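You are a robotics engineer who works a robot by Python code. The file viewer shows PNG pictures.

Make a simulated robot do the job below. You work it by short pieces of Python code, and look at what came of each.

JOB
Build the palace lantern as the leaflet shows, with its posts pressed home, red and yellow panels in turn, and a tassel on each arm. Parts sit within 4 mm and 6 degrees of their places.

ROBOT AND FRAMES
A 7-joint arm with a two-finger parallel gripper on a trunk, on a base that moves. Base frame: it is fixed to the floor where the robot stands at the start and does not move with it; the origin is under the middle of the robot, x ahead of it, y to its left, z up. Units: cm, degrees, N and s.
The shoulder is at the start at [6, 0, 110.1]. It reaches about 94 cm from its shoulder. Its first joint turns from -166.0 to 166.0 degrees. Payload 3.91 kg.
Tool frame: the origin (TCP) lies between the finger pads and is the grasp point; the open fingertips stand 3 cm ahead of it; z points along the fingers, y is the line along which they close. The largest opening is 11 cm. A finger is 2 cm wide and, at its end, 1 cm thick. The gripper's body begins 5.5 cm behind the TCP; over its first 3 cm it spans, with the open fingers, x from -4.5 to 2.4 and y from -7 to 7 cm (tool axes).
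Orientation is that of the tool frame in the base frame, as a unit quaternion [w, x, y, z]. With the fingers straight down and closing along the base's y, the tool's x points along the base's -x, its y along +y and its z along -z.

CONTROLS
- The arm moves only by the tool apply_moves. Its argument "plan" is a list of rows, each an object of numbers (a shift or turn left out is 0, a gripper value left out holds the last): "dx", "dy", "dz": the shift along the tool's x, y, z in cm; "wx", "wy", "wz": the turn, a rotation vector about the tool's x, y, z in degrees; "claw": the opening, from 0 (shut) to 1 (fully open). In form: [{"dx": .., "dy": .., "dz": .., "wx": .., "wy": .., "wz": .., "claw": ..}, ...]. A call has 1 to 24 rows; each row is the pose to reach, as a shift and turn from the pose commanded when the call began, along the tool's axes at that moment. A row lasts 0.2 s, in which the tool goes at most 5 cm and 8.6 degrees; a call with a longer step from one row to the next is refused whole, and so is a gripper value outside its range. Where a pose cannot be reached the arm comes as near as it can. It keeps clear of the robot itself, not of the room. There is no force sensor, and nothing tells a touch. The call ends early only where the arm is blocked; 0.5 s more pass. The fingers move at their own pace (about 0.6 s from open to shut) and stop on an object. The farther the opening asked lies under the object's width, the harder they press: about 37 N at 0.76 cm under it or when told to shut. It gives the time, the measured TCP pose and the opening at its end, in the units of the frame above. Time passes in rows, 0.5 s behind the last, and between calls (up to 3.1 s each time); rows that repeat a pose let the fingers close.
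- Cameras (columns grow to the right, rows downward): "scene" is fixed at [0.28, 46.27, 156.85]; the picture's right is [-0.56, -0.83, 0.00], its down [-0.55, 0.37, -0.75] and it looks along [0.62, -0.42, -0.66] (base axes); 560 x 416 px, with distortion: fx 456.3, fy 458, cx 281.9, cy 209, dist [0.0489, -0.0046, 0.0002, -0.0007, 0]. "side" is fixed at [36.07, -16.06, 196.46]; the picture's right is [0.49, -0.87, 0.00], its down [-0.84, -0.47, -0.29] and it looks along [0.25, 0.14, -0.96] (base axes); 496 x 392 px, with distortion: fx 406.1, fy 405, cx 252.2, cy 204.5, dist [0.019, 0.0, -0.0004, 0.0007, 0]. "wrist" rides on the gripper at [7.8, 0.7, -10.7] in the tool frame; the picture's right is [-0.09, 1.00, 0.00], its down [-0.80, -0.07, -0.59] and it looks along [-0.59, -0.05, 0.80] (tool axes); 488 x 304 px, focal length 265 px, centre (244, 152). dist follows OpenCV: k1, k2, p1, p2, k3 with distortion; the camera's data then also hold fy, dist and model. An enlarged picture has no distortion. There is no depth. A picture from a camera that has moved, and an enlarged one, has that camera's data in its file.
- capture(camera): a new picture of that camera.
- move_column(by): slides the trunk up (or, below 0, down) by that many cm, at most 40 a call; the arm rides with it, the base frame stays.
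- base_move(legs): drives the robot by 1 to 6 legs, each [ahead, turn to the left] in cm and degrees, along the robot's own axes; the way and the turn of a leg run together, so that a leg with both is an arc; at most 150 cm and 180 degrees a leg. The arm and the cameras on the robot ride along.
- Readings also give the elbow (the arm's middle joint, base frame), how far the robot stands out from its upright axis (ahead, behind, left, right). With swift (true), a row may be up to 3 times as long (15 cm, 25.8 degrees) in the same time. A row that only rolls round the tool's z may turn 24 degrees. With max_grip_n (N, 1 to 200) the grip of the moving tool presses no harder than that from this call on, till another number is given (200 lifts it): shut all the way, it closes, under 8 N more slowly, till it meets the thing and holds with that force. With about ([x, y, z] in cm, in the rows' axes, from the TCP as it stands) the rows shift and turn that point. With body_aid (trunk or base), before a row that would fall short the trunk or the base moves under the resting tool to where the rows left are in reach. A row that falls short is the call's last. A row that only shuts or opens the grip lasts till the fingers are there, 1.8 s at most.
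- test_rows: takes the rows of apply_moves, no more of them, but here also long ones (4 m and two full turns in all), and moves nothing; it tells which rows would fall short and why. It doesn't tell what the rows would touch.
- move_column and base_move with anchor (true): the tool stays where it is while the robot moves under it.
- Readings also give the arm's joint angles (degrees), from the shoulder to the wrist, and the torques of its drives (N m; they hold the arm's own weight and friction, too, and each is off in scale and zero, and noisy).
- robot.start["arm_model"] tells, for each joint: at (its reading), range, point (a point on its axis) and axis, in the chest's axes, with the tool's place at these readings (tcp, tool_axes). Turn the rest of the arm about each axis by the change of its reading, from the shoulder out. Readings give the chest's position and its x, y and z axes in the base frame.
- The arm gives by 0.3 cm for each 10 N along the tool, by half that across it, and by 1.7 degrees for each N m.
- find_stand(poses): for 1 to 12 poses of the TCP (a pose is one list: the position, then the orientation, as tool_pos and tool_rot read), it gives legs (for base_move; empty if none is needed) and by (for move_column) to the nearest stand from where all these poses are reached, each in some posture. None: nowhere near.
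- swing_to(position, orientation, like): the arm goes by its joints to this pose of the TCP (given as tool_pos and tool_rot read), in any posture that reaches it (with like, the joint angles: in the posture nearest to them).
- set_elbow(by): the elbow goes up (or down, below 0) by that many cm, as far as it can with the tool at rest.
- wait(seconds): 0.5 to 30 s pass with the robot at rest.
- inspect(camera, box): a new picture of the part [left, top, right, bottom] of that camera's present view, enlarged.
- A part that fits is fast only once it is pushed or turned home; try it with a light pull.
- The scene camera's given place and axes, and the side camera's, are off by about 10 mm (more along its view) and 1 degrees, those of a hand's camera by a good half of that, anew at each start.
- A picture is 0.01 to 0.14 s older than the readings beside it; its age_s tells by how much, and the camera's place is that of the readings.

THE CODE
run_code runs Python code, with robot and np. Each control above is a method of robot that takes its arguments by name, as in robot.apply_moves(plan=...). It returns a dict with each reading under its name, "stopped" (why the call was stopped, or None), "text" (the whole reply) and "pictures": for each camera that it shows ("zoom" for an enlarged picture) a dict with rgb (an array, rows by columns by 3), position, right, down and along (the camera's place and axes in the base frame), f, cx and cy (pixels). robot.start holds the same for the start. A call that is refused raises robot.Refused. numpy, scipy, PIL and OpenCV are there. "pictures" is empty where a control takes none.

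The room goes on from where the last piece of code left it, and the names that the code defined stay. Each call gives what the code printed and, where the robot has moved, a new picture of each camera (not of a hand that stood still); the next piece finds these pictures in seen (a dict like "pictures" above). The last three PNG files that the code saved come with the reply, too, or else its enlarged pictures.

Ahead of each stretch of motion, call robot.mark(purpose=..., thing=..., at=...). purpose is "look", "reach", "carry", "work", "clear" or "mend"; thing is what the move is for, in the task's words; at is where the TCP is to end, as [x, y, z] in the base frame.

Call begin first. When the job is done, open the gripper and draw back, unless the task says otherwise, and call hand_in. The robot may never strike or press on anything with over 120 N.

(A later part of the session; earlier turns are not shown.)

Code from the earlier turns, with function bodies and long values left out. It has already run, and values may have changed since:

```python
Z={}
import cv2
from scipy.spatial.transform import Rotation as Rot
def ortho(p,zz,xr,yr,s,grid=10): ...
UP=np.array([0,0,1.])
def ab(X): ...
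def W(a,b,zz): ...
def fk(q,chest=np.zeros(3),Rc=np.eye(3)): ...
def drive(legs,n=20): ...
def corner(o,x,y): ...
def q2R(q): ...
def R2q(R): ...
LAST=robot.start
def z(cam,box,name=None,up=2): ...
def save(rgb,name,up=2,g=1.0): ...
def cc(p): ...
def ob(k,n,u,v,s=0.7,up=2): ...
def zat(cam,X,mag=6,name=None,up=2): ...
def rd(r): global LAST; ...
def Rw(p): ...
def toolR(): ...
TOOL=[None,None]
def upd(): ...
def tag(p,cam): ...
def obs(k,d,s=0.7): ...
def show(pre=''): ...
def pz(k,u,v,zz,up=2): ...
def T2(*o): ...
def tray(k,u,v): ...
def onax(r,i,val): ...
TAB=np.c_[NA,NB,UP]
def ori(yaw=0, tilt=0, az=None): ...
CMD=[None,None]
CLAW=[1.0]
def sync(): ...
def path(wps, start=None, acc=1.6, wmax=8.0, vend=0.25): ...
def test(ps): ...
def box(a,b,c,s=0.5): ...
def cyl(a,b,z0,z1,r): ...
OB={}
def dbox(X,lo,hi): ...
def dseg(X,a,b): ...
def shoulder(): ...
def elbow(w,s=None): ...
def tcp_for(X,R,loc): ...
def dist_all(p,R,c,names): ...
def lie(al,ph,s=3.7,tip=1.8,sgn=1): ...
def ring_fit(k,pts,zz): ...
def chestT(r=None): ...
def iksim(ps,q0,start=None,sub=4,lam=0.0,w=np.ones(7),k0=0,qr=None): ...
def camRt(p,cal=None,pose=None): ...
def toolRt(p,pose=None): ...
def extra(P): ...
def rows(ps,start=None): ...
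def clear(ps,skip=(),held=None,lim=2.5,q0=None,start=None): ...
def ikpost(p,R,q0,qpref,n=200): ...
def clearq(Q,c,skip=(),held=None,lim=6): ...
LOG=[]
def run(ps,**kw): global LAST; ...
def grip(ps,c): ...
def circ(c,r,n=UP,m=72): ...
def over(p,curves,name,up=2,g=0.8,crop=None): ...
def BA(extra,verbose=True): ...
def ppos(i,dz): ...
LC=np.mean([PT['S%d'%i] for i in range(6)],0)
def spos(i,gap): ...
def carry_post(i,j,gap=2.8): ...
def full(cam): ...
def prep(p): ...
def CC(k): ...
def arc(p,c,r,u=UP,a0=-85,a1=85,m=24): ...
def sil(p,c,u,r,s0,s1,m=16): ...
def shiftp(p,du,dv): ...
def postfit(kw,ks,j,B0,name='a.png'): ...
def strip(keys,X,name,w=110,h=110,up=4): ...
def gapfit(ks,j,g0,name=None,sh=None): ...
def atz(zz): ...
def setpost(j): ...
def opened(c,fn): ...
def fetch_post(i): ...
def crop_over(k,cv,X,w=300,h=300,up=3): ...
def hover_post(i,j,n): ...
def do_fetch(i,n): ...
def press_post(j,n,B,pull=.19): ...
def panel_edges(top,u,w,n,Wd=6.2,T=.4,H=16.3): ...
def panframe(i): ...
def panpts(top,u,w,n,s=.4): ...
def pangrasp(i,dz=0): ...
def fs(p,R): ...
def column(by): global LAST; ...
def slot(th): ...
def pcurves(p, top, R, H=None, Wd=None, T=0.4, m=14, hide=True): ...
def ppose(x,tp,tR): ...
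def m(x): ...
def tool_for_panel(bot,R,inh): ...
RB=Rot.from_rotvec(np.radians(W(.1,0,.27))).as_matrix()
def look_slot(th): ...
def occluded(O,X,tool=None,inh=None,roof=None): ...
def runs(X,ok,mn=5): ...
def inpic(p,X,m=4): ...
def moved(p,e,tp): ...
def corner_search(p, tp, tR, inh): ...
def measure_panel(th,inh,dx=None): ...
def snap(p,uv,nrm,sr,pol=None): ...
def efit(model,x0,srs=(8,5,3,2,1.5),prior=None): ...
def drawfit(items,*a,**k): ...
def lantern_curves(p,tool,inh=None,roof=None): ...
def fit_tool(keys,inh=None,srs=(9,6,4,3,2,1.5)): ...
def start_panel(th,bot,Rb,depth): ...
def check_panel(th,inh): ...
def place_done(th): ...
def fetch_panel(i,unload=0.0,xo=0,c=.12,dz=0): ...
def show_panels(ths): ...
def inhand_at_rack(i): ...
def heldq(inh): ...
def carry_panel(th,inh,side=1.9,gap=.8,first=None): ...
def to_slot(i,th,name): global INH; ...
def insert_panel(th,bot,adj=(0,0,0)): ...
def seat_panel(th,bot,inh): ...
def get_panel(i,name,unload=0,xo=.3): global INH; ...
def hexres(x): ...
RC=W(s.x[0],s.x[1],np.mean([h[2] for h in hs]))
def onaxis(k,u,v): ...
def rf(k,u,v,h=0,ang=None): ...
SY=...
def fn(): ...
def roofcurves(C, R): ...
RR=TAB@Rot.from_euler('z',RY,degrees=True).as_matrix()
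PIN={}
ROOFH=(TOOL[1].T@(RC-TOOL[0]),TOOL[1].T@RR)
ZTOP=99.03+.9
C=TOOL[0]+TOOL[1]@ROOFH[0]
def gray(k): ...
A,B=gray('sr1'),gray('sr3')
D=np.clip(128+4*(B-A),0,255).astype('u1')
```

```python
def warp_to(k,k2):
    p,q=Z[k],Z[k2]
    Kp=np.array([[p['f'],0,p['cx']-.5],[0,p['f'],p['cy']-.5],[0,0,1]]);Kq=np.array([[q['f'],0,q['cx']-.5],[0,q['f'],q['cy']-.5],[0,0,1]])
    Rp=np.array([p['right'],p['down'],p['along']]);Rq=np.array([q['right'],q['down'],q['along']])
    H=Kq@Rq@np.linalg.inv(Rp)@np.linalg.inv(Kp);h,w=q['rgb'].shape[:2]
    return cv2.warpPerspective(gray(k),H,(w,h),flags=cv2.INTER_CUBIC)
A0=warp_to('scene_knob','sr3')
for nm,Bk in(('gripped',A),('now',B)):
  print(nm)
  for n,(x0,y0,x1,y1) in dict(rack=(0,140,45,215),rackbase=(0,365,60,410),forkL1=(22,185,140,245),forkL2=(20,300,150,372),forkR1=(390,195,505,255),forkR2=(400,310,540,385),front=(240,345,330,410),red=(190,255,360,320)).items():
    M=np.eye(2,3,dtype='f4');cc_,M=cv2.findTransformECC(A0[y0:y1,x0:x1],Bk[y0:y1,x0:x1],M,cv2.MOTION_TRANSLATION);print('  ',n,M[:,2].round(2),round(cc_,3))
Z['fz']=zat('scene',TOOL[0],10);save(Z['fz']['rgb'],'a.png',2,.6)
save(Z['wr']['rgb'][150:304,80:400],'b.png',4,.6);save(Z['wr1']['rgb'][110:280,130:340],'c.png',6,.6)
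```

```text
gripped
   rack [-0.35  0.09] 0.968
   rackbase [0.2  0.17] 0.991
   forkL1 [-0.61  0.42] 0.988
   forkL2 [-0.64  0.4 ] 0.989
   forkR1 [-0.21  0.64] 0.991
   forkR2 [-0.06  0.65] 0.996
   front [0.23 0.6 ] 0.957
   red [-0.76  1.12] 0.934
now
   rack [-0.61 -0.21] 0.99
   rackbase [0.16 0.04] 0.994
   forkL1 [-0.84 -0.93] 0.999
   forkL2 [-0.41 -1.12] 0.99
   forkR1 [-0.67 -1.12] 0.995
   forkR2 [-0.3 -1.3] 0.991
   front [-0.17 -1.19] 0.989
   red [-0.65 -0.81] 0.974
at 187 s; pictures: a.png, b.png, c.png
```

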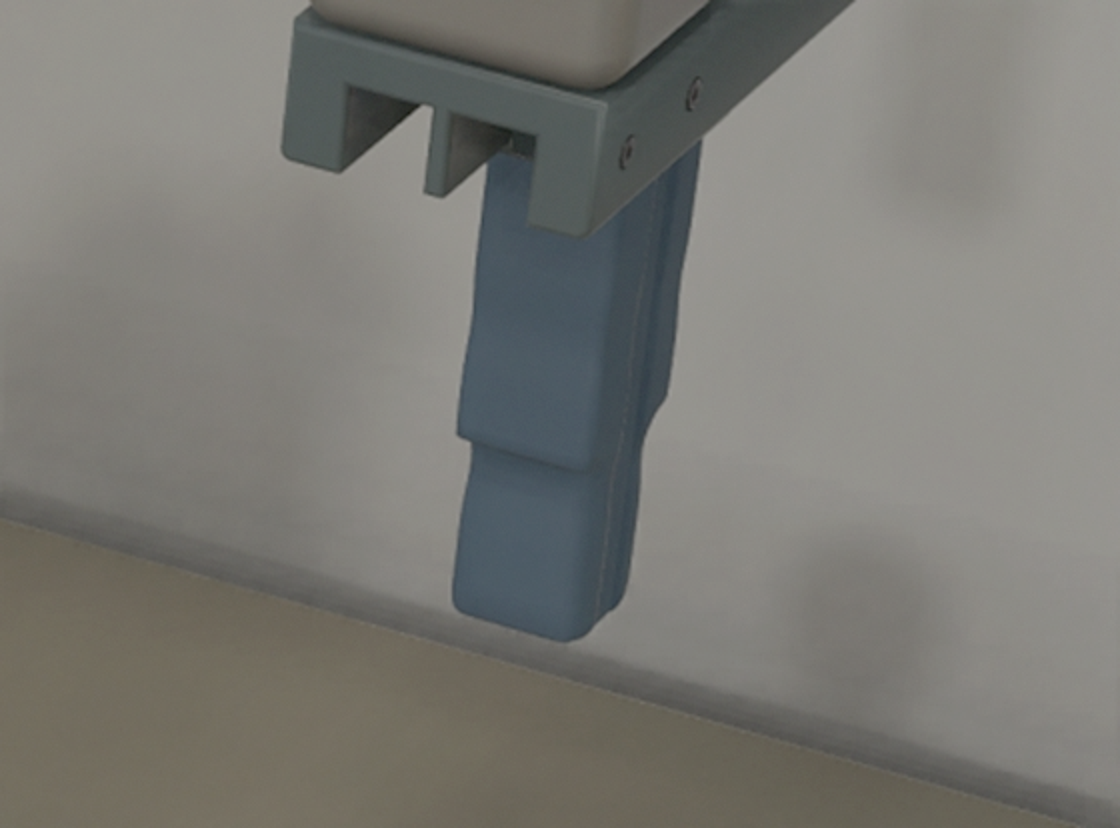

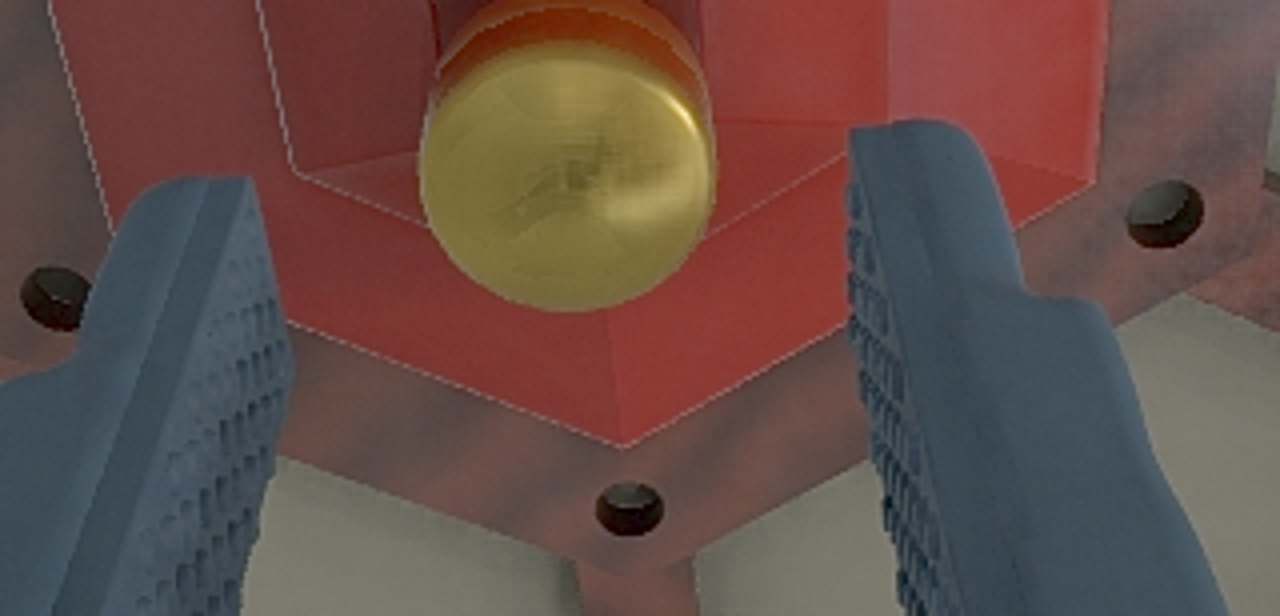

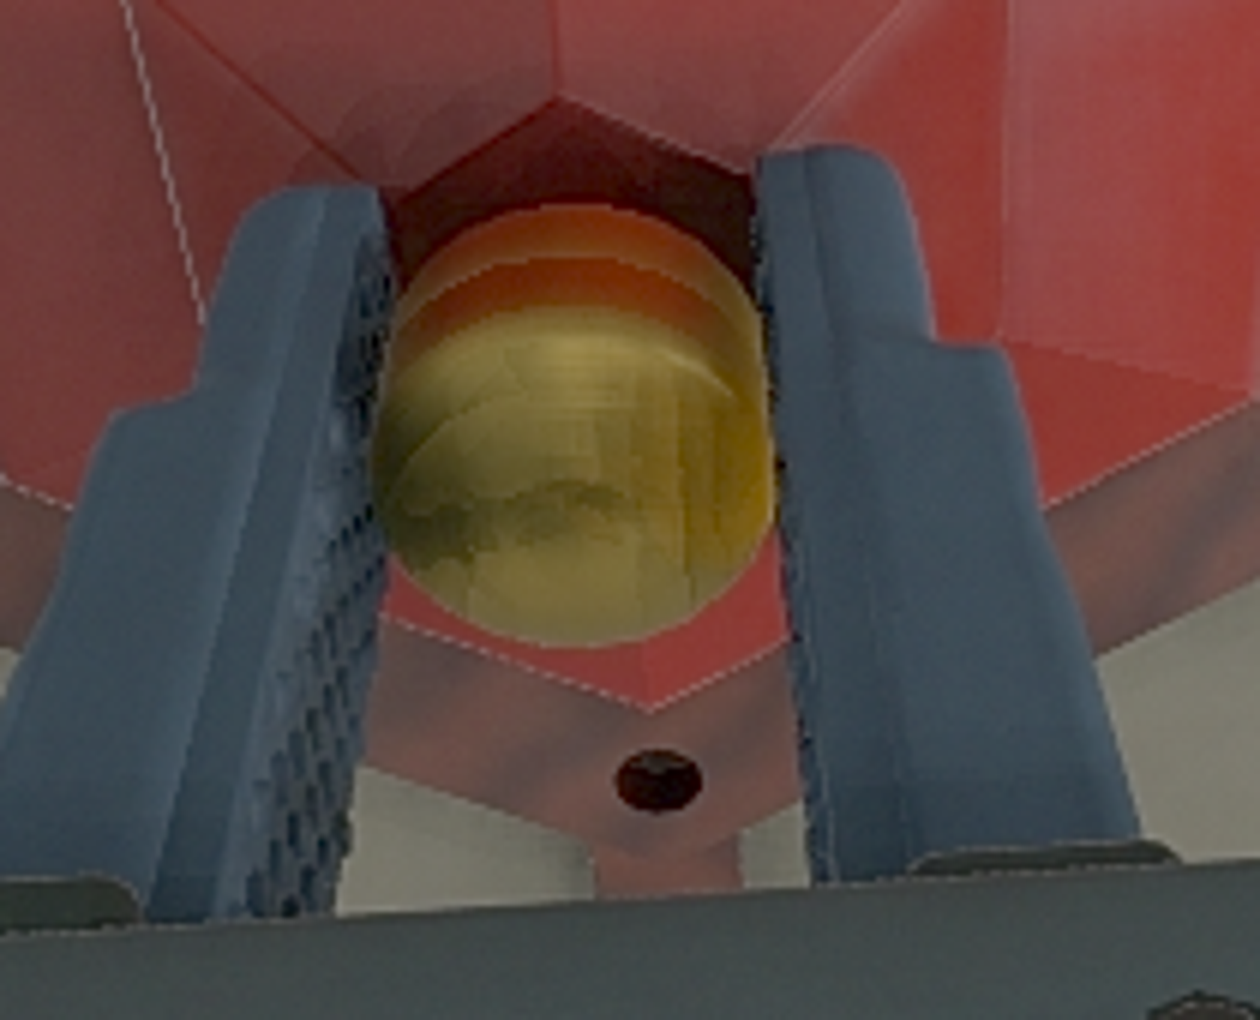

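```python
RC=RC+W(.02,-.09,0)
g=RC+UP*6.3;d=g-TOOL[0];print(ab(d))
CL=CLAW[0];CLAW[0]=.4
ps=path([dict(p=CMD[0]+d*[1,1,.5],r=1,v=1.8),dict(p=CMD[0]+d,v=1.8,c=.36)],acc=.9);CLAW[0]=CL
ps=grip(ps,0.);print([(ab(p)[2].round(1),c) for p,R,c in ps])
robot.mark(purpose='mend',thing='roof',at=g.tolist())
r=run(ps,max_grip_n=200);assert 2.5<r['opening']<2.85
Z['wr4']=z('wrist',[60,0,440,237])
ROOFH=(TOOL[1].T@(RC-TOOL[0]),TOOL[1].T@RR);print(ROOFH[0].round(2))
r=run(path([dict(p=CMD[0]+UP*1.6,v=.7)],acc=.4,vend=.15))
Z['wr5']=z('wrist',[60,0,440,237]);C=TOOL[0]+TOOL[1]@ROOFH[0];Z['sr5']=zat('scene',RC+UP*4,6)
over('wr5',roofcurves(C,TOOL[1]@ROOFH[1]),'a.png',2,.65);over('sr5',roofcurves(C,TOOL[1]@ROOFH[1]),'b.png',2,.65)
```

```text
[ 0.145 -0.079 -8.936]
[(np.float64(95.9), 0.4), (np.float64(94.6), 0.4), (np.float64(92.9), 0.3999378525798216), (np.float64(91.2), 0.39245275292667714), (np.float64(89.6), 0.37761774228324885), (np.float64(88.2), 0.3653920968806307), (np.float64(87.6), 0.36), (np.float64(87.6), 0.0)]
t 189.4 tcp [ 63.65 -70.49  87.37] (rd [ 63.49 -70.51  87.48] ) open 2.7 err [-0.26  0.05 -0.21] rot [ 0.24 -0.13 -0.12] 
   q [62.9, 68.6, 18.4, 58.3, -20.4, 56.1, -44.0] tq [-0.61, -26.66, 1.29, -7.5, -0.01, -0.03, 0.04] chest z 113.95
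[0.2  0.03 6.34]
t 191.1 tcp [ 63.6  -70.45  88.99] (rd [ 63.49 -70.41  88.95] ) open 2.67 err [-0.3   0.08 -0.2 ] rot [ 0.13 -0.07 -0.07] 
   q [62.9, 66.9, 18.5, 58.8, -20.1, 57.2, -44.1] tq [-0.96, -29.09, 1.17, -8.24, -0.02, 0.01, 0.11] chest z 113.95
at 191 s; pictures: scene, wrist, side, a.png, b.png
```

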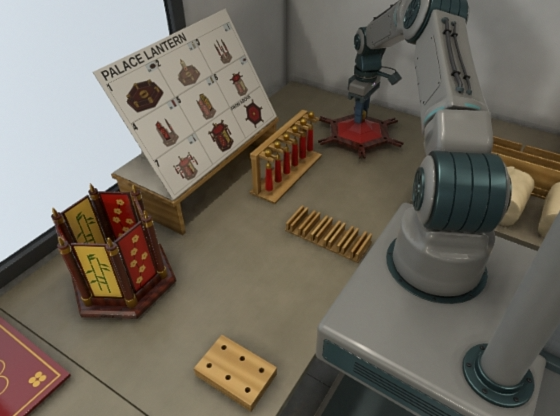

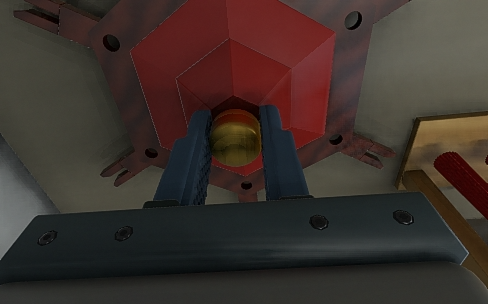

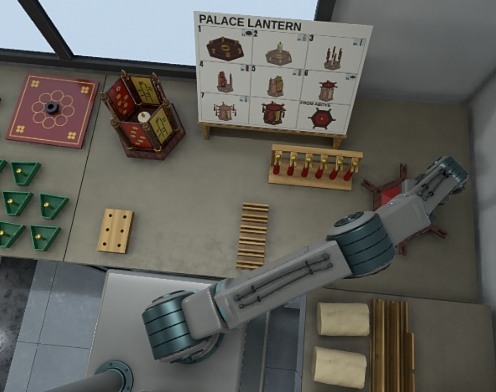

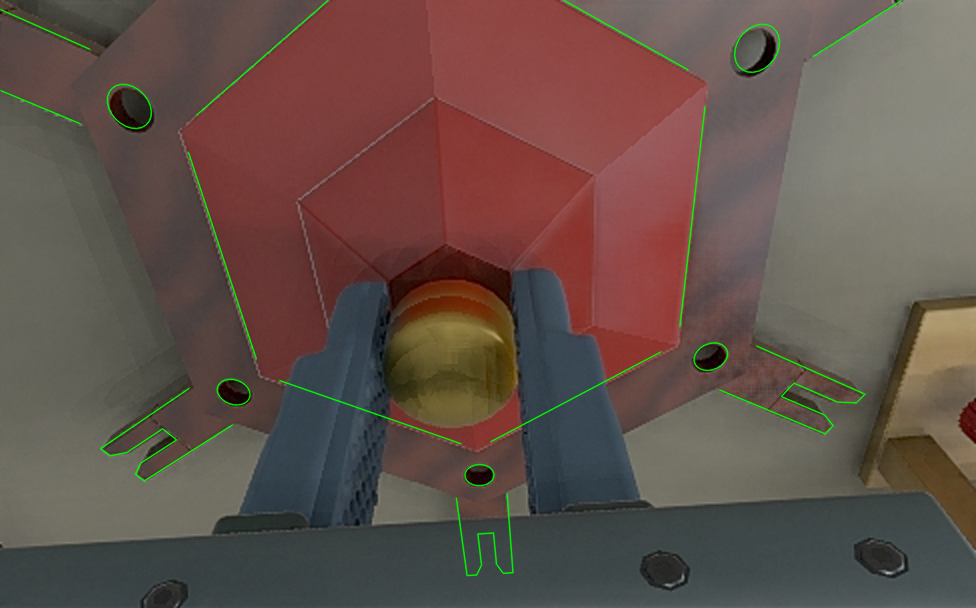

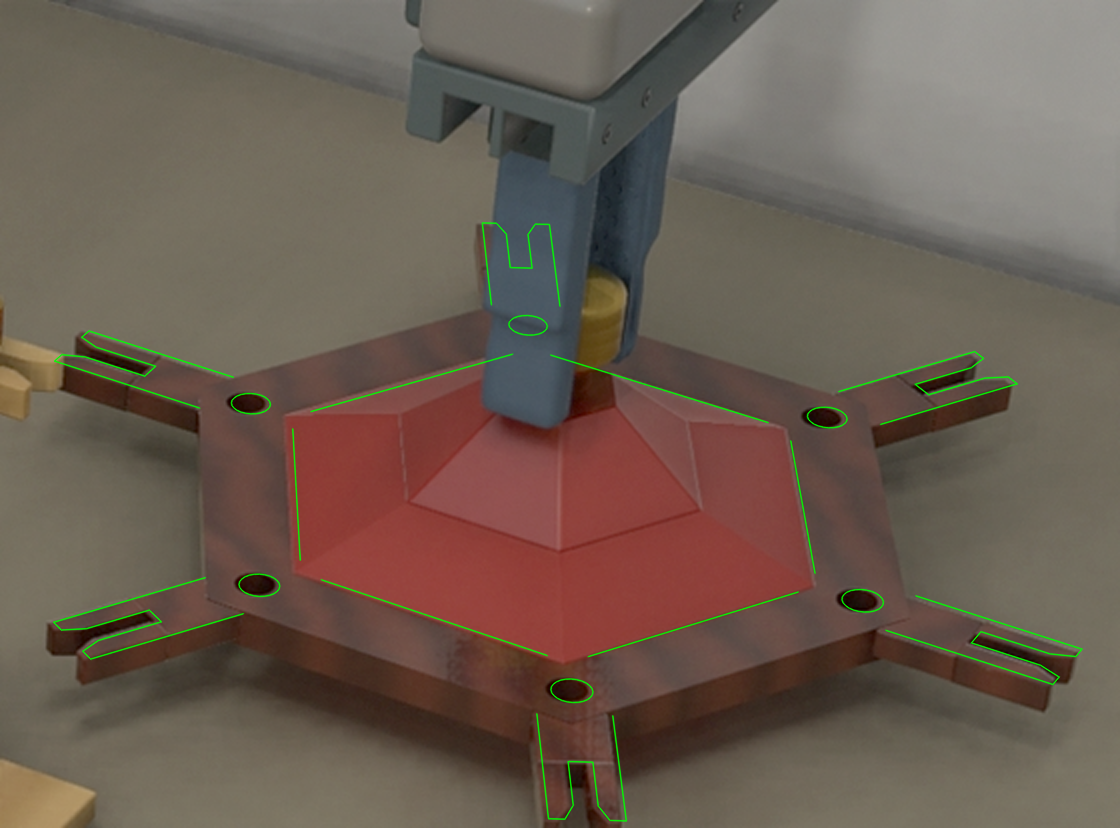

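```python
Z['wr6']=z('wrist',[60,0,440,237]);print(Z['wr6'].get('age_s'))
def shifts(k1,k2,boxes):
    A,B=gray(k1),gray(k2)
    for n,(x0,y0,x1,y1) in boxes.items():
        M=np.eye(2,3,dtype='f4')
        try: cc_,M=cv2.findTransformECC(A[y0:y1,x0:x1],B[y0:y1,x0:x1],M,cv2.MOTION_TRANSLATION);print('  ',n,M[:,2].round(2),round(cc_,3))
        except Exception as e: print(n,'fail')
BX=dict(l=(80,45,120,90),r=(330,25,365,70),mid=(195,35,245,70),top=(205,110,245,135),lb=(118,170,145,200),fingL=(140,135,180,190))
shifts('wr4','wr5',BX);shifts('wr5','wr6',BX)
Rp=RB@ori(30+SY)
zc=100.85+.9+ROOFH[0][2]+.7
tgt=np.r_[LC[:2],zc]-(Rp@np.r_[ROOFH[0][:2],0])+W(.2,-.12,.15)
p=ab(CMD[0])
wp=[dict(p=W(p[0]-2.5,p[1]-.3,102),r=3,v=3.5),dict(p=W(58.5,-62,106.5),r=5,v=4.2),dict(p=W(59,-25,109),R=ori(10),r=12,v=4.9),dict(p=W(67,2,111),R=ori(26),r=8,v=4.9),dict(p=tgt+UP*1.6+W(-1.5,-.5,0),R=Rp,r=1.5,v=3.6),dict(p=tgt,v=1.2)]
ps=path(wp,acc=.9,vend=.2)
def roofclear(ps,inh):
    out={}
    for j,(p,R,c) in enumerate(ps):
        C=p+R@inh[0]
        for n,X in OB.items():
            if n=='roof':continue
            Xw=X@TAB.T;r=np.linalg.norm(Xw[:,:2]-C[:2],axis=1)-13.9;h=np.maximum(C[2]-.9-Xw[:,2],Xw[:,2]-C[2]);d=np.hypot(np.maximum(r,0),np.maximum(h,0)).min()
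            if d<3.5 and d<out.get(n,(99,))[0]: out[n]=(round(float(d),1),j)
    print(out)
Q=clear(ps,skip=('roof',));roofclear(ps,ROOFH)
for (p,R,c),q in zip(ps,Q): print(ab(p).round(1),q.round(0))
```

```text
0.039
   l [0.01 0.05] 0.989
   r [0.11 0.04] 0.821
   mid [0.06 0.02] 0.996
   top [ 0.1  -0.05] 0.998
   lb [-0.    0.51] 0.984
   fingL [ 0.11 -0.16] 0.938
   l [0.02 0.06] 0.992
   r [0.03 0.02] 0.994
   mid [-0.03 -0.03] 0.997
   top [0.01 0.05] 1.0
   lb [-0.04  0.01] 0.999
   fingL [-0.    0.02] 0.989
29 rows, reach 39.2..67.6 {}
  q end [ -0.  47.  41.  72. -30.  71.  10.] min [ -0.   8.  19.  58. -30.  46. -46.] max [ 68.  67.  47. 128.  -7.  71.  14.] maxstep [ 7.  7.  3. 10.  4.  4.  7.] elbow [ 55. -13. 138.]
{'L2': (0.8, 28), 'L1': (0.8, 28), 'L3': (0.8, 28), 'L4': (0.8, 28), 'L0': (0.8, 28), 'L5': (0.8, 28), 'leaflet': (3.1, 28), 'slot300': (3.0, 28), 'slot60': (3.0, 28), 'slot180': (3.0, 28), 'slot0': (3.0, 28), 'slot240': (3.0, 28), 'slot120': (3.0, 28)}
[ 63.8 -70.5  89.7] [ 63.  67.  19.  58. -20.  58. -44.]
[ 63.6 -70.6  91. ] [ 63.  65.  19.  59. -20.  59. -44.]
[ 63.1 -70.6  93.1] [ 64.  63.  19.  60. -20.  60. -45.]
[ 62.6 -70.7  96.1] [ 64.  60.  20.  60. -19.  62. -45.]
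[ 61.9 -70.8  99.6] [ 65.  57.  20.  61. -18.  65. -46.]
[ 61.  -69.4 102.5] [ 66.  52.  21.  65. -18.  65. -45.]
[ 59.8 -66.  104.5] [ 67.  46.  21.  75. -17.  62. -44.]
[ 58.9 -62.2 105.9] [ 68.  39.  22.  84. -16.  59. -42.]
[ 58.6 -57.9 106.8] [ 68.  34.  23.  93. -15.  56. -40.]
[ 58.6 -53.  107.1] [ 66.  29.  25. 101. -15.  53. -38.]
[ 58.7 -48.2 107.4] [ 65.  24.  26. 108. -14.  51. -36.]
[ 58.8 -43.4 107.8] [ 63.  20.  28. 114. -12.  49. -33.]
[ 58.8 -38.5 108.1] [ 60.  16.  31. 119. -11.  47. -30.]
[ 58.9 -33.7 108.4] [ 57.  12.  33. 124.  -9.  46. -27.]
[ 59.3 -28.9 108.7] [ 54.  10.  36. 126.  -8.  46. -23.]
[ 60.  -24.2 109.1] [ 49.   8.  39. 128.  -7.  46. -18.]
[ 60.9 -19.4 109.4] [ 44.   8.  42. 127.  -8.  47. -12.]
[ 62.1 -14.7 109.8] [ 39.  10.  44. 125.  -9.  48.  -6.]
[ 63.4 -10.1 110.1] [ 33.  13.  46. 122. -12.  50.   1.]
[ 64.8  -5.5 110.4] [ 26.  16.  47. 118. -15.  52.   7.]
[ 66.6  -1.2 110.7] [ 19.  21.  47. 112. -19.  55.  12.]
[ 69.    1.6 110.8] [ 14.  26.  46. 106. -22.  58.  14.]
[ 72.    3.6 110.8] [ 10.  31.  45.  99. -24.  61.  14.]
[ 75.3   4.9 110.7] [  7.  36.  43.  91. -26.  64.  14.]
[ 78.2   5.8 110.6] [  4.  40.  42.  83. -28.  68.  12.]
[ 80.3   6.6 110.5] [  2.  43.  42.  77. -29.  70.  11.]
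[ 81.5   6.9 110. ] [  1.  45.  41.  74. -30.  71.  10.]
[ 82.2   7.2 109.2] [  0.  47.  41.  73. -30.  71.  10.]
[ 82.5   7.3 108.9] [ -0.  47.  41.  72. -30.  71.  10.]
at 191 s; pictures: 431_zoom.png
```

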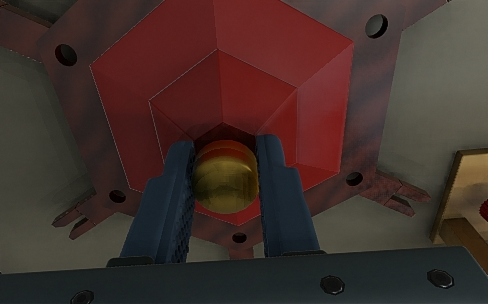

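```python
tgt2=tgt+UP*.4
wp=[dict(p=W(p[0]-2.2,p[1]+.8,100.5),r=5,v=4.9),dict(p=W(59.5,-58,106.5),r=6,v=4.95),dict(p=W(63.5,-17,110),R=ori(15),r=15,v=4.95),dict(p=W(75,3.2,111),R=Rp,r=7,v=4.95),dict(p=tgt2,v=4)]
ps=path(wp,acc=1.4,vend=.3)
Q=clear(ps,skip=('roof',));roofclear(ps,ROOFH);roofclear(path([dict(w,v=.8) for w in wp])[:-3],ROOFH)
for (p_,R,c),q in zip(ps,Q): print(ab(p_).round(1),q.round(0))
```

```text
62 rows, reach 40.3..70.2 {}
  q end [ -8.  44.  26.  72. -19.  69.   3.] min [-45.  11.   6.  46. -20.  28. -45.] max [ 62.  66.  28. 125.  -4.  73.  57.] maxstep [ 7.  7.  3. 14.  2.  7.  8.] elbow [ 53. -10. 139.]
{'T5': (0.0, 2), 'rack': (0.0, 2), 'T4': (0.0, 3), 'T3': (0.0, 4), 'T2': (0.0, 5), 'stand': (0.4, 15), 'T1': (0.0, 6), 'T0': (0.0, 7), 'prack': (2.1, 7), 'leaflet': (1.8, 15), 'L2': (0.0, 14), 'L1': (0.0, 15), 'slot300': (1.4, 16), 'slot180': (0.0, 15), 'slot240': (0.0, 14), 'candle': (0.0, 17), 'L3': (0.0, 16), 'slot120': (0.0, 16), 'L4': (0.0, 18), 'slot60': (0.5, 19), 'L0': (1.2, 61), 'L5': (1.2, 61), 'slot0': (3.4, 61)}
{'T5': (0.0, 5), 'rack': (0.0, 6), 'T4': (0.0, 10), 'T3': (0.0, 15), 'T2': (0.0, 20), 'T1': (0.0, 26), 'stand': (0.3, 84), 'T0': (0.0, 31), 'prack': (1.8, 32), 'leaflet': (1.8, 84), 'L2': (0.0, 77), 'base': (3.4, 74), 'slot240': (0.0, 78), 'L1': (0.0, 83), 'slot180': (0.0, 79), 'slot300': (1.3, 88), 'candle': (0.0, 94), 'L3': (0.0, 87), 'slot120': (0.0, 90), 'L4': (0.0, 102), 'slot60': (0.5, 109), 'L0': (1.5, 340), 'L5': (1.5, 340)}
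[ 63.9 -70.   89.2] [ 62.  66.  18.  59. -20.  57. -43.]
[ 64.  -68.3  89.4] [ 62.  64.  18.  64. -20.  55. -42.]
[ 64.2 -65.1  89.7] [ 61.  60.  18.  72. -20.  51. -39.]
[ 64.5 -60.7  90.2] [ 59.  56.  18.  82. -20.  46. -34.]
[ 64.8 -55.8  90.7] [ 57.  51.  17.  91. -20.  42. -30.]
[ 65.1 -51.1  91.2] [ 53.  47.  17.  98. -20.  38. -25.]
[ 65.4 -46.2  91.7] [ 49.  44.  17. 104. -20.  35. -20.]
[ 65.6 -41.5  92.1] [ 45.  41.  16. 110. -20.  32. -15.]
[ 65.9 -36.8  92.6] [ 40.  38.  16. 114. -20.  30. -10.]
[ 66.2 -31.9  93.1] [ 34.  36.  16. 118. -19.  29.  -4.]
[ 66.5 -27.2  93.6] [ 28.  34.  16. 120. -19.  28.   2.]
[ 66.8 -22.3  94.1] [ 22.  33.  16. 122. -18.  28.   8.]
[ 67.1 -17.6  94.6] [ 15.  32.  16. 122. -18.  28.  14.]
[ 67.3 -12.7  95.1] [  9.  31.  16. 122. -17.  29.  20.]
[67.6 -8.  95.6] [  3.  32.  16. 120. -16.  30.  26.]
[67.9 -3.2 96. ] [ -3.  32.  16. 117. -16.  32.  31.]
[68.2  1.7 96.5] [ -9.  34.  16. 114. -16.  35.  36.]
[68.5  6.4 97. ] [-15.  35.  17. 109. -15.  38.  41.]
[68.8 11.3 97.5] [-20.  37.  17. 103. -15.  41.  45.]
[69. 16. 98.] [-24.  40.  17.  97. -15.  45.  48.]
[69.3 20.9 98.5] [-29.  44.  17.  89. -15.  49.  51.]
[69.6 25.6 99. ] [-33.  47.  17.  80. -15.  54.  54.]
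[69.9 30.3 99.5] [-37.  52.  17.  70. -15.  60.  56.]
[ 70.2  35.2 100. ] [-42.  59.  17.  56. -15.  67.  57.]
[ 70.3  38.  100.4] [-45.  63.  17.  46. -15.  73.  57.]
[ 69.9  35.1 100.8] [-42.  57.  17.  57. -15.  67.  57.]
[ 69.4  30.2 101.1] [-37.  50.  17.  71. -15.  61.  56.]
[ 68.8  25.5 101.4] [-33.  45.  17.  81. -15.  56.  54.]
[ 68.3  20.6 101.7] [-29.  40.  18.  91. -14.  52.  51.]
[ 67.7  15.7 102. ] [-24.  35.  18.  99. -14.  48.  48.]
[ 67.2  11.  102.3] [-19.  31.  18. 105. -13.  46.  44.]
[ 66.7   6.1 102.6] [-14.  27.  18. 111. -12.  43.  39.]
[ 66.1   1.2 102.9] [ -8.  24.  18. 116. -11.  41.  33.]
[ 65.6  -3.7 103.2] [ -2.  21.  18. 120. -10.  40.  26.]
[ 65.   -8.4 103.5] [  4.  19.  17. 123.  -9.  39.  19.]
[ 64.5 -13.3 103.8] [ 10.  17.  16. 125.  -8.  39.  11.]
[ 63.9 -18.2 104.1] [ 17.  16.  15. 125.  -7.  39.   3.]
[ 63.4 -22.9 104.4] [ 22.  16.  14. 125.  -6.  40.  -5.]
[ 62.9 -27.8 104.7] [ 28.  16.  12. 124.  -5.  40. -12.]
[ 62.3 -32.7 105. ] [ 33.  18.  11. 121.  -5.  42. -20.]
[ 61.8 -37.4 105.2] [ 38.  19.   9. 118.  -4.  43. -26.]
[ 61.3 -42.3 105.5] [ 43.  22.   8. 113.  -4.  46. -32.]
[ 60.7 -47.2 105.8] [ 47.  25.   7. 107.  -4.  48. -37.]
[ 60.2 -51.9 106.1] [ 50.  28.   7. 101.  -4.  51. -42.]
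[ 59.8 -55.  106.5] [ 53.  30.   6.  96.  -4.  53. -45.]
[ 60.  -52.9 106.9] [ 51.  28.   7.  99.  -4.  53. -45.]
[ 60.5 -48.1 107.3] [ 48.  24.   8. 106.  -4.  51. -42.]
[ 60.9 -43.2 107.8] [ 45.  20.  10. 111.  -4.  49. -39.]
[ 61.4 -38.3 108.2] [ 41.  17.  11. 115.  -4.  48. -35.]
[ 61.9 -33.6 108.6] [ 37.  14.  13. 119.  -4.  48. -31.]
[ 62.4 -28.7 109. ] [ 33.  12.  16. 121.  -4.  47. -26.]
[ 63.  -23.9 109.4] [ 29.  11.  19. 122.  -5.  48. -21.]
[ 64.1 -19.2 109.7] [ 24.  11.  21. 121.  -5.  49. -15.]
[ 65.6 -14.6 110.1] [ 19.  13.  24. 119.  -7.  50. -10.]
[ 67.5 -10.2 110.3] [ 14.  16.  25. 115.  -8.  52.  -5.]
[ 69.8  -5.9 110.6] [  9.  20.  27. 109. -11.  54.  -2.]
[ 72.3  -1.6 110.8] [  4.  24.  28. 102. -13.  57.   1.]
[ 74.9   2.2 110.8] [ -0.  30.  28.  94. -15.  60.   3.]
[ 78.    4.8 110.3] [ -4.  35.  27.  85. -17.  64.   3.]
[ 80.7   6.3 109.7] [ -6.  40.  26.  77. -18.  67.   3.]
[ 82.2   7.1 109.4] [ -7.  43.  26.  73. -19.  68.   3.]
[ 82.5   7.3 109.3] [ -8.  44.  26.  72. -19.  69.   3.]
at 191 s; pictures: none, as the robot has not moved
```

```python
p0=ab(CMD[0])
wp=[dict(p=W(p0[0]-2.2,p0[1]+.8,100.5),r=5,v=4.9),dict(p=W(59.5,-58,106.5),r=6,v=4.95),dict(p=W(63.5,-17,110),R=ori(15),r=15,v=4.95),dict(p=W(75,3.2,111),R=Rp,r=7,v=4.95),dict(p=tgt2,v=4)]
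ps=path(wp,acc=1.4,vend=.3)
Q=clear(ps,skip=('roof',));roofclear(ps,ROOFH);roofclear(path([dict(w,v=.8) for w in wp])[:-3],ROOFH)
for (p_,R,c),q in zip(ps,Q): print(ab(p_).round(1),q.round(0))
```

```text
24 rows, reach 42.0..67.4 {}
  q end [ -1.  47.  39.  72. -29.  71.   9.] min [ -1.  12.  19.  58. -29.  48. -44.] max [ 66.  66.  43. 122. -10.  71.  10.] maxstep [6. 7. 2. 9. 3. 4. 6.] elbow [ 55. -13. 138.]
{'T5': (1.6, 4), 'rack': (3.4, 4), 'T4': (3.5, 5), 'L2': (1.2, 23), 'L1': (1.2, 23), 'leaflet': (2.9, 21), 'L3': (1.2, 23), 'L0': (1.2, 23), 'L4': (1.2, 23), 'L5': (1.2, 23), 'slot300': (3.4, 23), 'slot60': (3.4, 23), 'slot180': (3.4, 23), 'slot0': (3.4, 23), 'slot240': (3.4, 23), 'slot120': (3.4, 23)}
{'T5': (1.5, 19), 'rack': (3.4, 17), 'T4': (3.5, 25), 'L2': (1.6, 118), 'L1': (1.6, 118), 'L3': (1.6, 118), 'leaflet': (2.9, 116), 'L0': (1.6, 118), 'L4': (1.6, 118), 'L5': (1.6, 118)}
[ 63.8 -70.5  90. ] [ 63.  66.  19.  58. -20.  58. -44.]
[ 63.4 -70.3  92. ] [ 63.  64.  19.  60. -20.  59. -44.]
[ 62.7 -70.1  95.3] [ 64.  60.  19.  62. -19.  61. -44.]
[ 61.9 -69.   99.3] [ 65.  55.  20.  66. -18.  62. -44.]
[ 61.  -65.7 102.5] [ 66.  47.  21.  75. -18.  61. -43.]
[ 60.2 -61.6 104.6] [ 66.  41.  22.  85. -17.  58. -40.]
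[ 59.9 -57.  106.2] [ 66.  34.  23.  93. -16.  56. -38.]
[ 60.1 -52.4 107. ] [ 64.  29.  25. 100. -15.  54. -36.]
[ 60.5 -47.7 107.4] [ 62.  25.  26. 106. -14.  52. -33.]
[ 61.  -42.9 107.8] [ 60.  22.  28. 111. -13.  50. -31.]
[ 61.4 -38.2 108.2] [ 57.  19.  30. 116. -12.  49. -28.]
[ 61.9 -33.5 108.6] [ 54.  16.  32. 119. -11.  48. -24.]
[ 62.3 -28.8 109. ] [ 50.  14.  35. 121. -10.  48. -20.]
[ 63.  -24.1 109.4] [ 45.  12.  37. 122. -10.  48. -16.]
[ 64.  -19.5 109.7] [ 41.  13.  39. 122. -11.  49. -10.]
[ 65.5 -14.9 110. ] [ 35.  15.  41. 119. -13.  50.  -5.]
[ 67.3 -10.6 110.3] [ 29.  18.  42. 115. -15.  52.   1.]
[ 69.6  -6.4 110.5] [ 22.  22.  43. 109. -18.  55.   5.]
[ 71.9  -2.3 110.7] [ 16.  27.  42. 103. -21.  58.   8.]
[ 74.4   1.7 110.8] [ 10.  32.  42.  95. -24.  62.   9.]
[ 77.3   4.3 110.5] [  5.  37.  41.  87. -26.  65.  10.]
[ 80.1   6.  109.9] [  2.  42.  40.  79. -27.  68.  10.]
[ 81.9   7.  109.5] [ -0.  45.  39.  74. -28.  70.   9.]
[ 82.5   7.3 109.3] [ -1.  47.  39.  72. -29.  71.   9.]
at 191 s; pictures: none, as the robot has not moved
```

```python
wp[0]=dict(p=W(p0[0]-3.8,p0[1]+.2,101),r=4.5,v=4.9);wp[1]=dict(p=W(59,-58,106.8),r=6,v=4.97);wp[2]['v']=wp[3]['v']=4.97;wp[3]['p']=W(75,3.6,111)
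ps=path(wp,acc=1.5,vend=.3);Q=clear(ps,skip=('roof',));roofclear(ps,ROOFH);assert len(ps)<=24
robot.mark(purpose='carry',thing='roof',at=(np.r_[LC[:2],ZTOP+ROOFH[0][2]]).tolist())
r=run(ps)
Z['wr7']=z('wrist',[60,0,440,237]);C=TOOL[0]+TOOL[1]@ROOFH[0];Z['sr7']=zat('scene',LC+UP*16,3.3);Z['dr7']=zat('side',LC+UP*17,3.6)
shifts('wr5','wr7',BX)
cv=roofcurves(C,TOOL[1]@ROOFH[1])+[(np.array([W(*PIN[j])]),1) for j in range(6)]
over('wr7',cv,'a.png',2,.65);over('sr7',cv,'b.png',2,.65);over('dr7',cv,'c.png',2,.65);print(ab(C))
```

```text
24 rows, reach 41.9..67.4 {}
  q end [ -1.  47.  39.  72. -29.  71.   9.] min [ -1.  12.  19.  58. -29.  48. -46.] max [ 67.  66.  43. 122. -10.  71.  10.] maxstep [6. 7. 2. 9. 3. 4. 6.] elbow [ 55. -13. 138.]
{'T5': (2.9, 4), 'L2': (1.2, 23), 'L1': (1.2, 23), 'L3': (1.2, 23), 'L0': (1.2, 23), 'leaflet': (3.0, 21), 'L5': (1.2, 23), 'L4': (1.2, 23), 'slot300': (3.4, 23), 'slot60': (3.4, 23), 'slot180': (3.4, 23), 'slot0': (3.4, 23), 'slot240': (3.4, 23), 'slot120': (3.4, 23)}
t 196.4 tcp [ 82.47   7.42 109.18] (rd [ 82.43   7.34 109.24] ) open 2.67 err [-0.06  0.12 -0.16] rot [-0.03 -0.25 -0.37] 
   q [-1.3, 46.1, 38.2, 72.7, -28.3, 70.2, 9.5] tq [-1.01, -24.04, 3.42, -8.53, 0.17, 0.2, 0.05] chest z 114.16
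l fail
   r [0.41 0.83] 0.836
   mid [ 0.96 -0.25] 0.779
   top [1.01 1.78] 0.975
lb fail
   fingL [23.54  7.68] 0.618
[ 82.31    7.354 102.839]
at 196 s; pictures: scene, wrist, side, a.png, b.png, c.png
```

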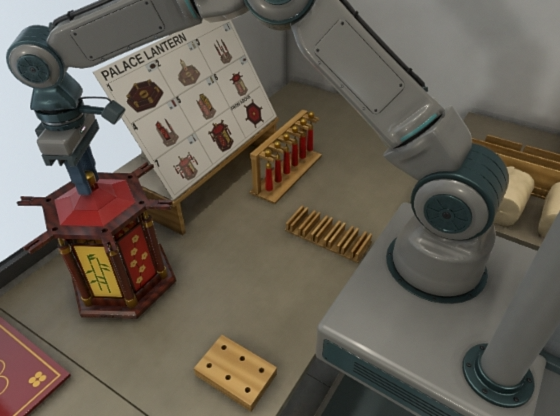

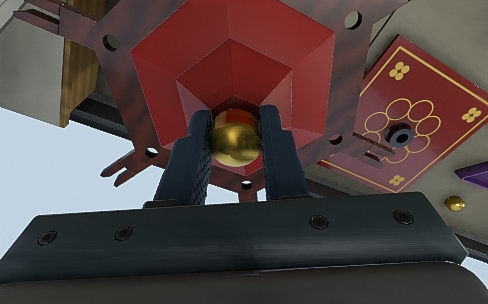

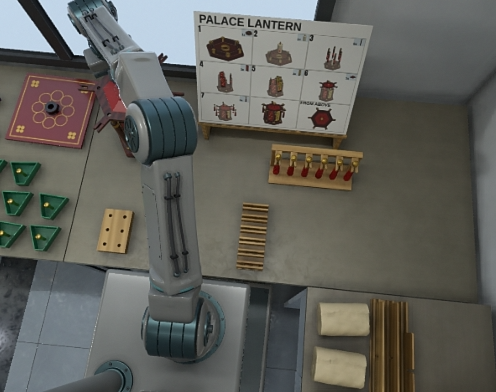

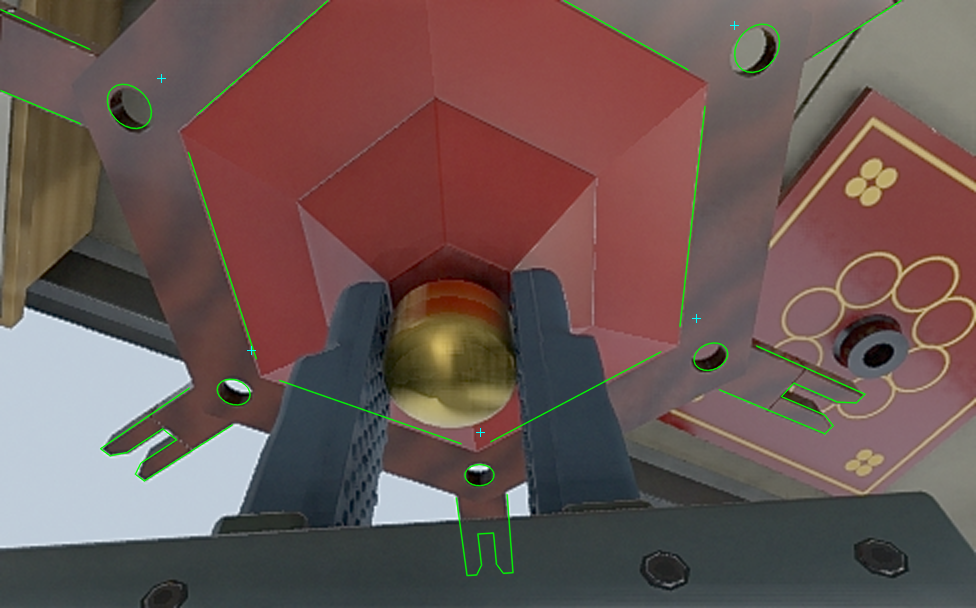

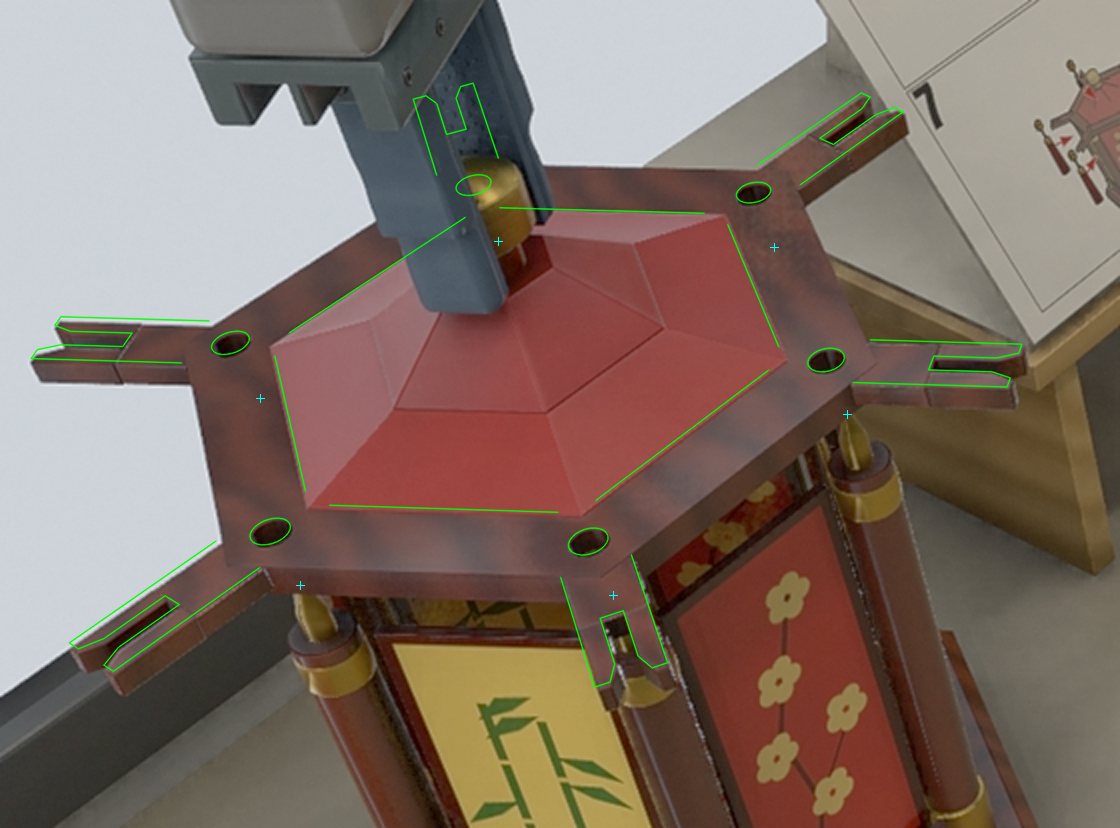

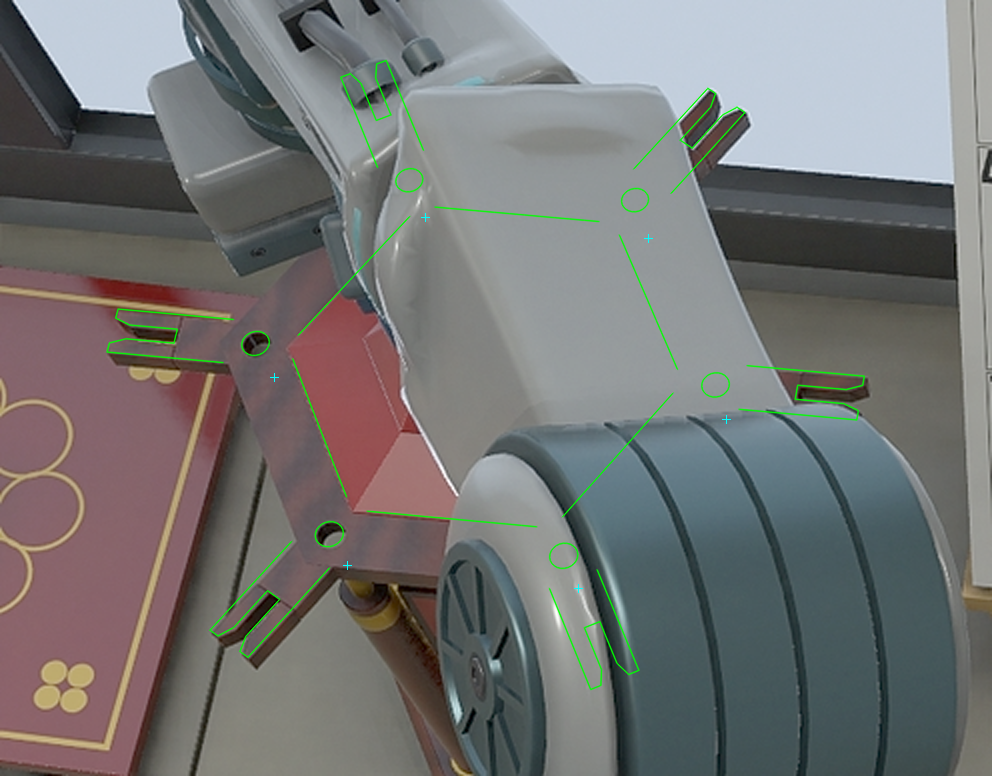

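```python
def hexR(R,k): return R@Rot.from_euler('z',60*k,degrees=True).as_matrix()
C0=TOOL[0]+TOOL[1]@ROOFH[0];R0r=TOOL[1]@ROOFH[1]
print([ (k,np.degrees(np.arctan2(*(TAB.T@hexR(R0r,k)[:,0])[1::-1])).round(1)) for k in range(6)])
Z['sr8']=zat('scene',C0+W(-3,3,0),5);Z['sr9']=zat('scene',C0+W(-1,-6,0),5.5);Z['dr8']=zat('side',C0+W(-3,8,0),6)
def rp(x): return C0+W(*x[:3]),Rot.from_rotvec(TAB@np.radians(x[3:6])).as_matrix()@R0r
views={'sr7':[1,2,3,4,5],'sr8':[1,2,3],'sr9':[3,4,5],'dr8':[1,2],'dr7':[1,2]}
def m(x):
    C,R=rp(x);it=[]
    for k,js in views.items():
        p=CC(k)
        for j in js:
            c=circ(C+hexR(R,j)[:,0]*8.5,x[6],R[:,2],25)
            if inpic(p,c).all(): it.append((p,c))
    return it
x,e=efit(m,np.r_[np.zeros(6),.51],srs=(3,2,1.5));print(x.round(3),e)
C,R=rp(x);print('centre',ab(C).round(3),'pins',np.mean(list(PIN.values()),0).round(3),'rot',np.degrees(Rot.from_matrix(TAB.T@R).as_rotvec()).round(2),'up',ab(R[:,2]).round(4),'want yaw',30+SY)
for j in range(6):
    h=ab(C+hexR(R,j)[:,0]*8.5);k=min(PIN,key=lambda k:np.linalg.norm(PIN[k][:2]-h[:2]));print(j,k,(h-PIN[k]).round(2))
drawfit(m(x),'a.png',(560,416))
```

```text
[(0, np.float64(29.4)), (1, np.float64(89.4)), (2, np.float64(149.4)), (3, np.float64(-150.6)), (4, np.float64(-90.6)), (5, np.float64(-30.6))]
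[ 0.024 -0.018 -0.116  0.095  0.07   0.164  0.495] 0.15782878763463815
centre [ 82.333   7.337 102.723] pins [ 82.108   7.32  100.833] rot [-0.25 -0.19 29.59] up [-0.004  0.003  1.   ] want yaw 29.675357338002097
0 5 [0.22 0.04 1.91]
1 4 [0.2  0.02 1.85]
2 3 [ 0.21 -0.01  1.84]
3 2 [0.25 0.01 1.87]
4 1 [0.24 0.   1.92]
5 0 [0.23 0.04 1.96]
at 196 s; pictures: none, as the robot has not moved
```

```python
tq0=LAST['joint torques']
d=W(-.225,-.017,0)
ps=path([dict(p=CMD[0]+d-UP*.7,r=.3,v=.8),dict(p=CMD[0]+d-UP*2.3,v=.6)],acc=.4,vend=.15)
robot.mark(purpose='carry',thing='roof',at=(CMD[0]+d-UP*2.8).tolist())
r=run(ps);print(np.array(r['joint torques'])-tq0)
def roof_fit(C0_,R0_,views_,srs=(4,3,2,1.5)):
    def rp(x): return C0_+W(*x[:3]),Rot.from_rotvec(TAB@np.radians(x[3:6])).as_matrix()@R0_
    def m(x):
        C,R=rp(x);it=[]
        for k,js in views_.items():
            p=CC(k)
            for j in js:
                A=hexR(R,j);B=hexR(R,j+1);c=circ(C+A[:,0]*8.5,.495,R[:,2],25)
                if inpic(p,c).all(): it.append((p,c))
        return it
    x,e=efit(m,np.zeros(6),srs=srs,prior=lambda x:x[3:5]*3);C,R=rp(x);print('roof',ab(C).round(3),'rot',np.degrees(Rot.from_matrix(TAB.T@R).as_rotvec()).round(2),'res',round(e,2));return C,R
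C1=C+d-UP*2.3
Z['sr8']=zat('scene',C1+W(-3,3,-1),5);Z['sr9']=zat('scene',C1+W(-1,-6,0),5.5);Z['dr8']=zat('side',C1+W(-3,8,0),6)
over('sr8',roofcurves(C1,R),'a.png',2,.65);over('sr9',roofcurves(C1,R),'b.png',2,.65);over('dr8',roofcurves(C1,R),'c.png',2,.65)
```

```text
t 198.0 tcp [ 82.19   7.55 106.82] (rd [ 82.27   7.42 106.83] ) open 2.67 err [-0.12  0.27 -0.23] rot [-0.   -0.25 -0.37] 
   q [-0.7, 47.6, 39.0, 74.8, -30.2, 67.7, 11.1] tq [-0.64, -24.6, 3.53, -8.13, 0.12, 0.03, 0.02] chest z 114.07
[ 0.37 -0.56  0.11  0.4  -0.05 -0.17 -0.03]
at 198 s; pictures: scene, wrist, side, a.png, b.png, c.png
```

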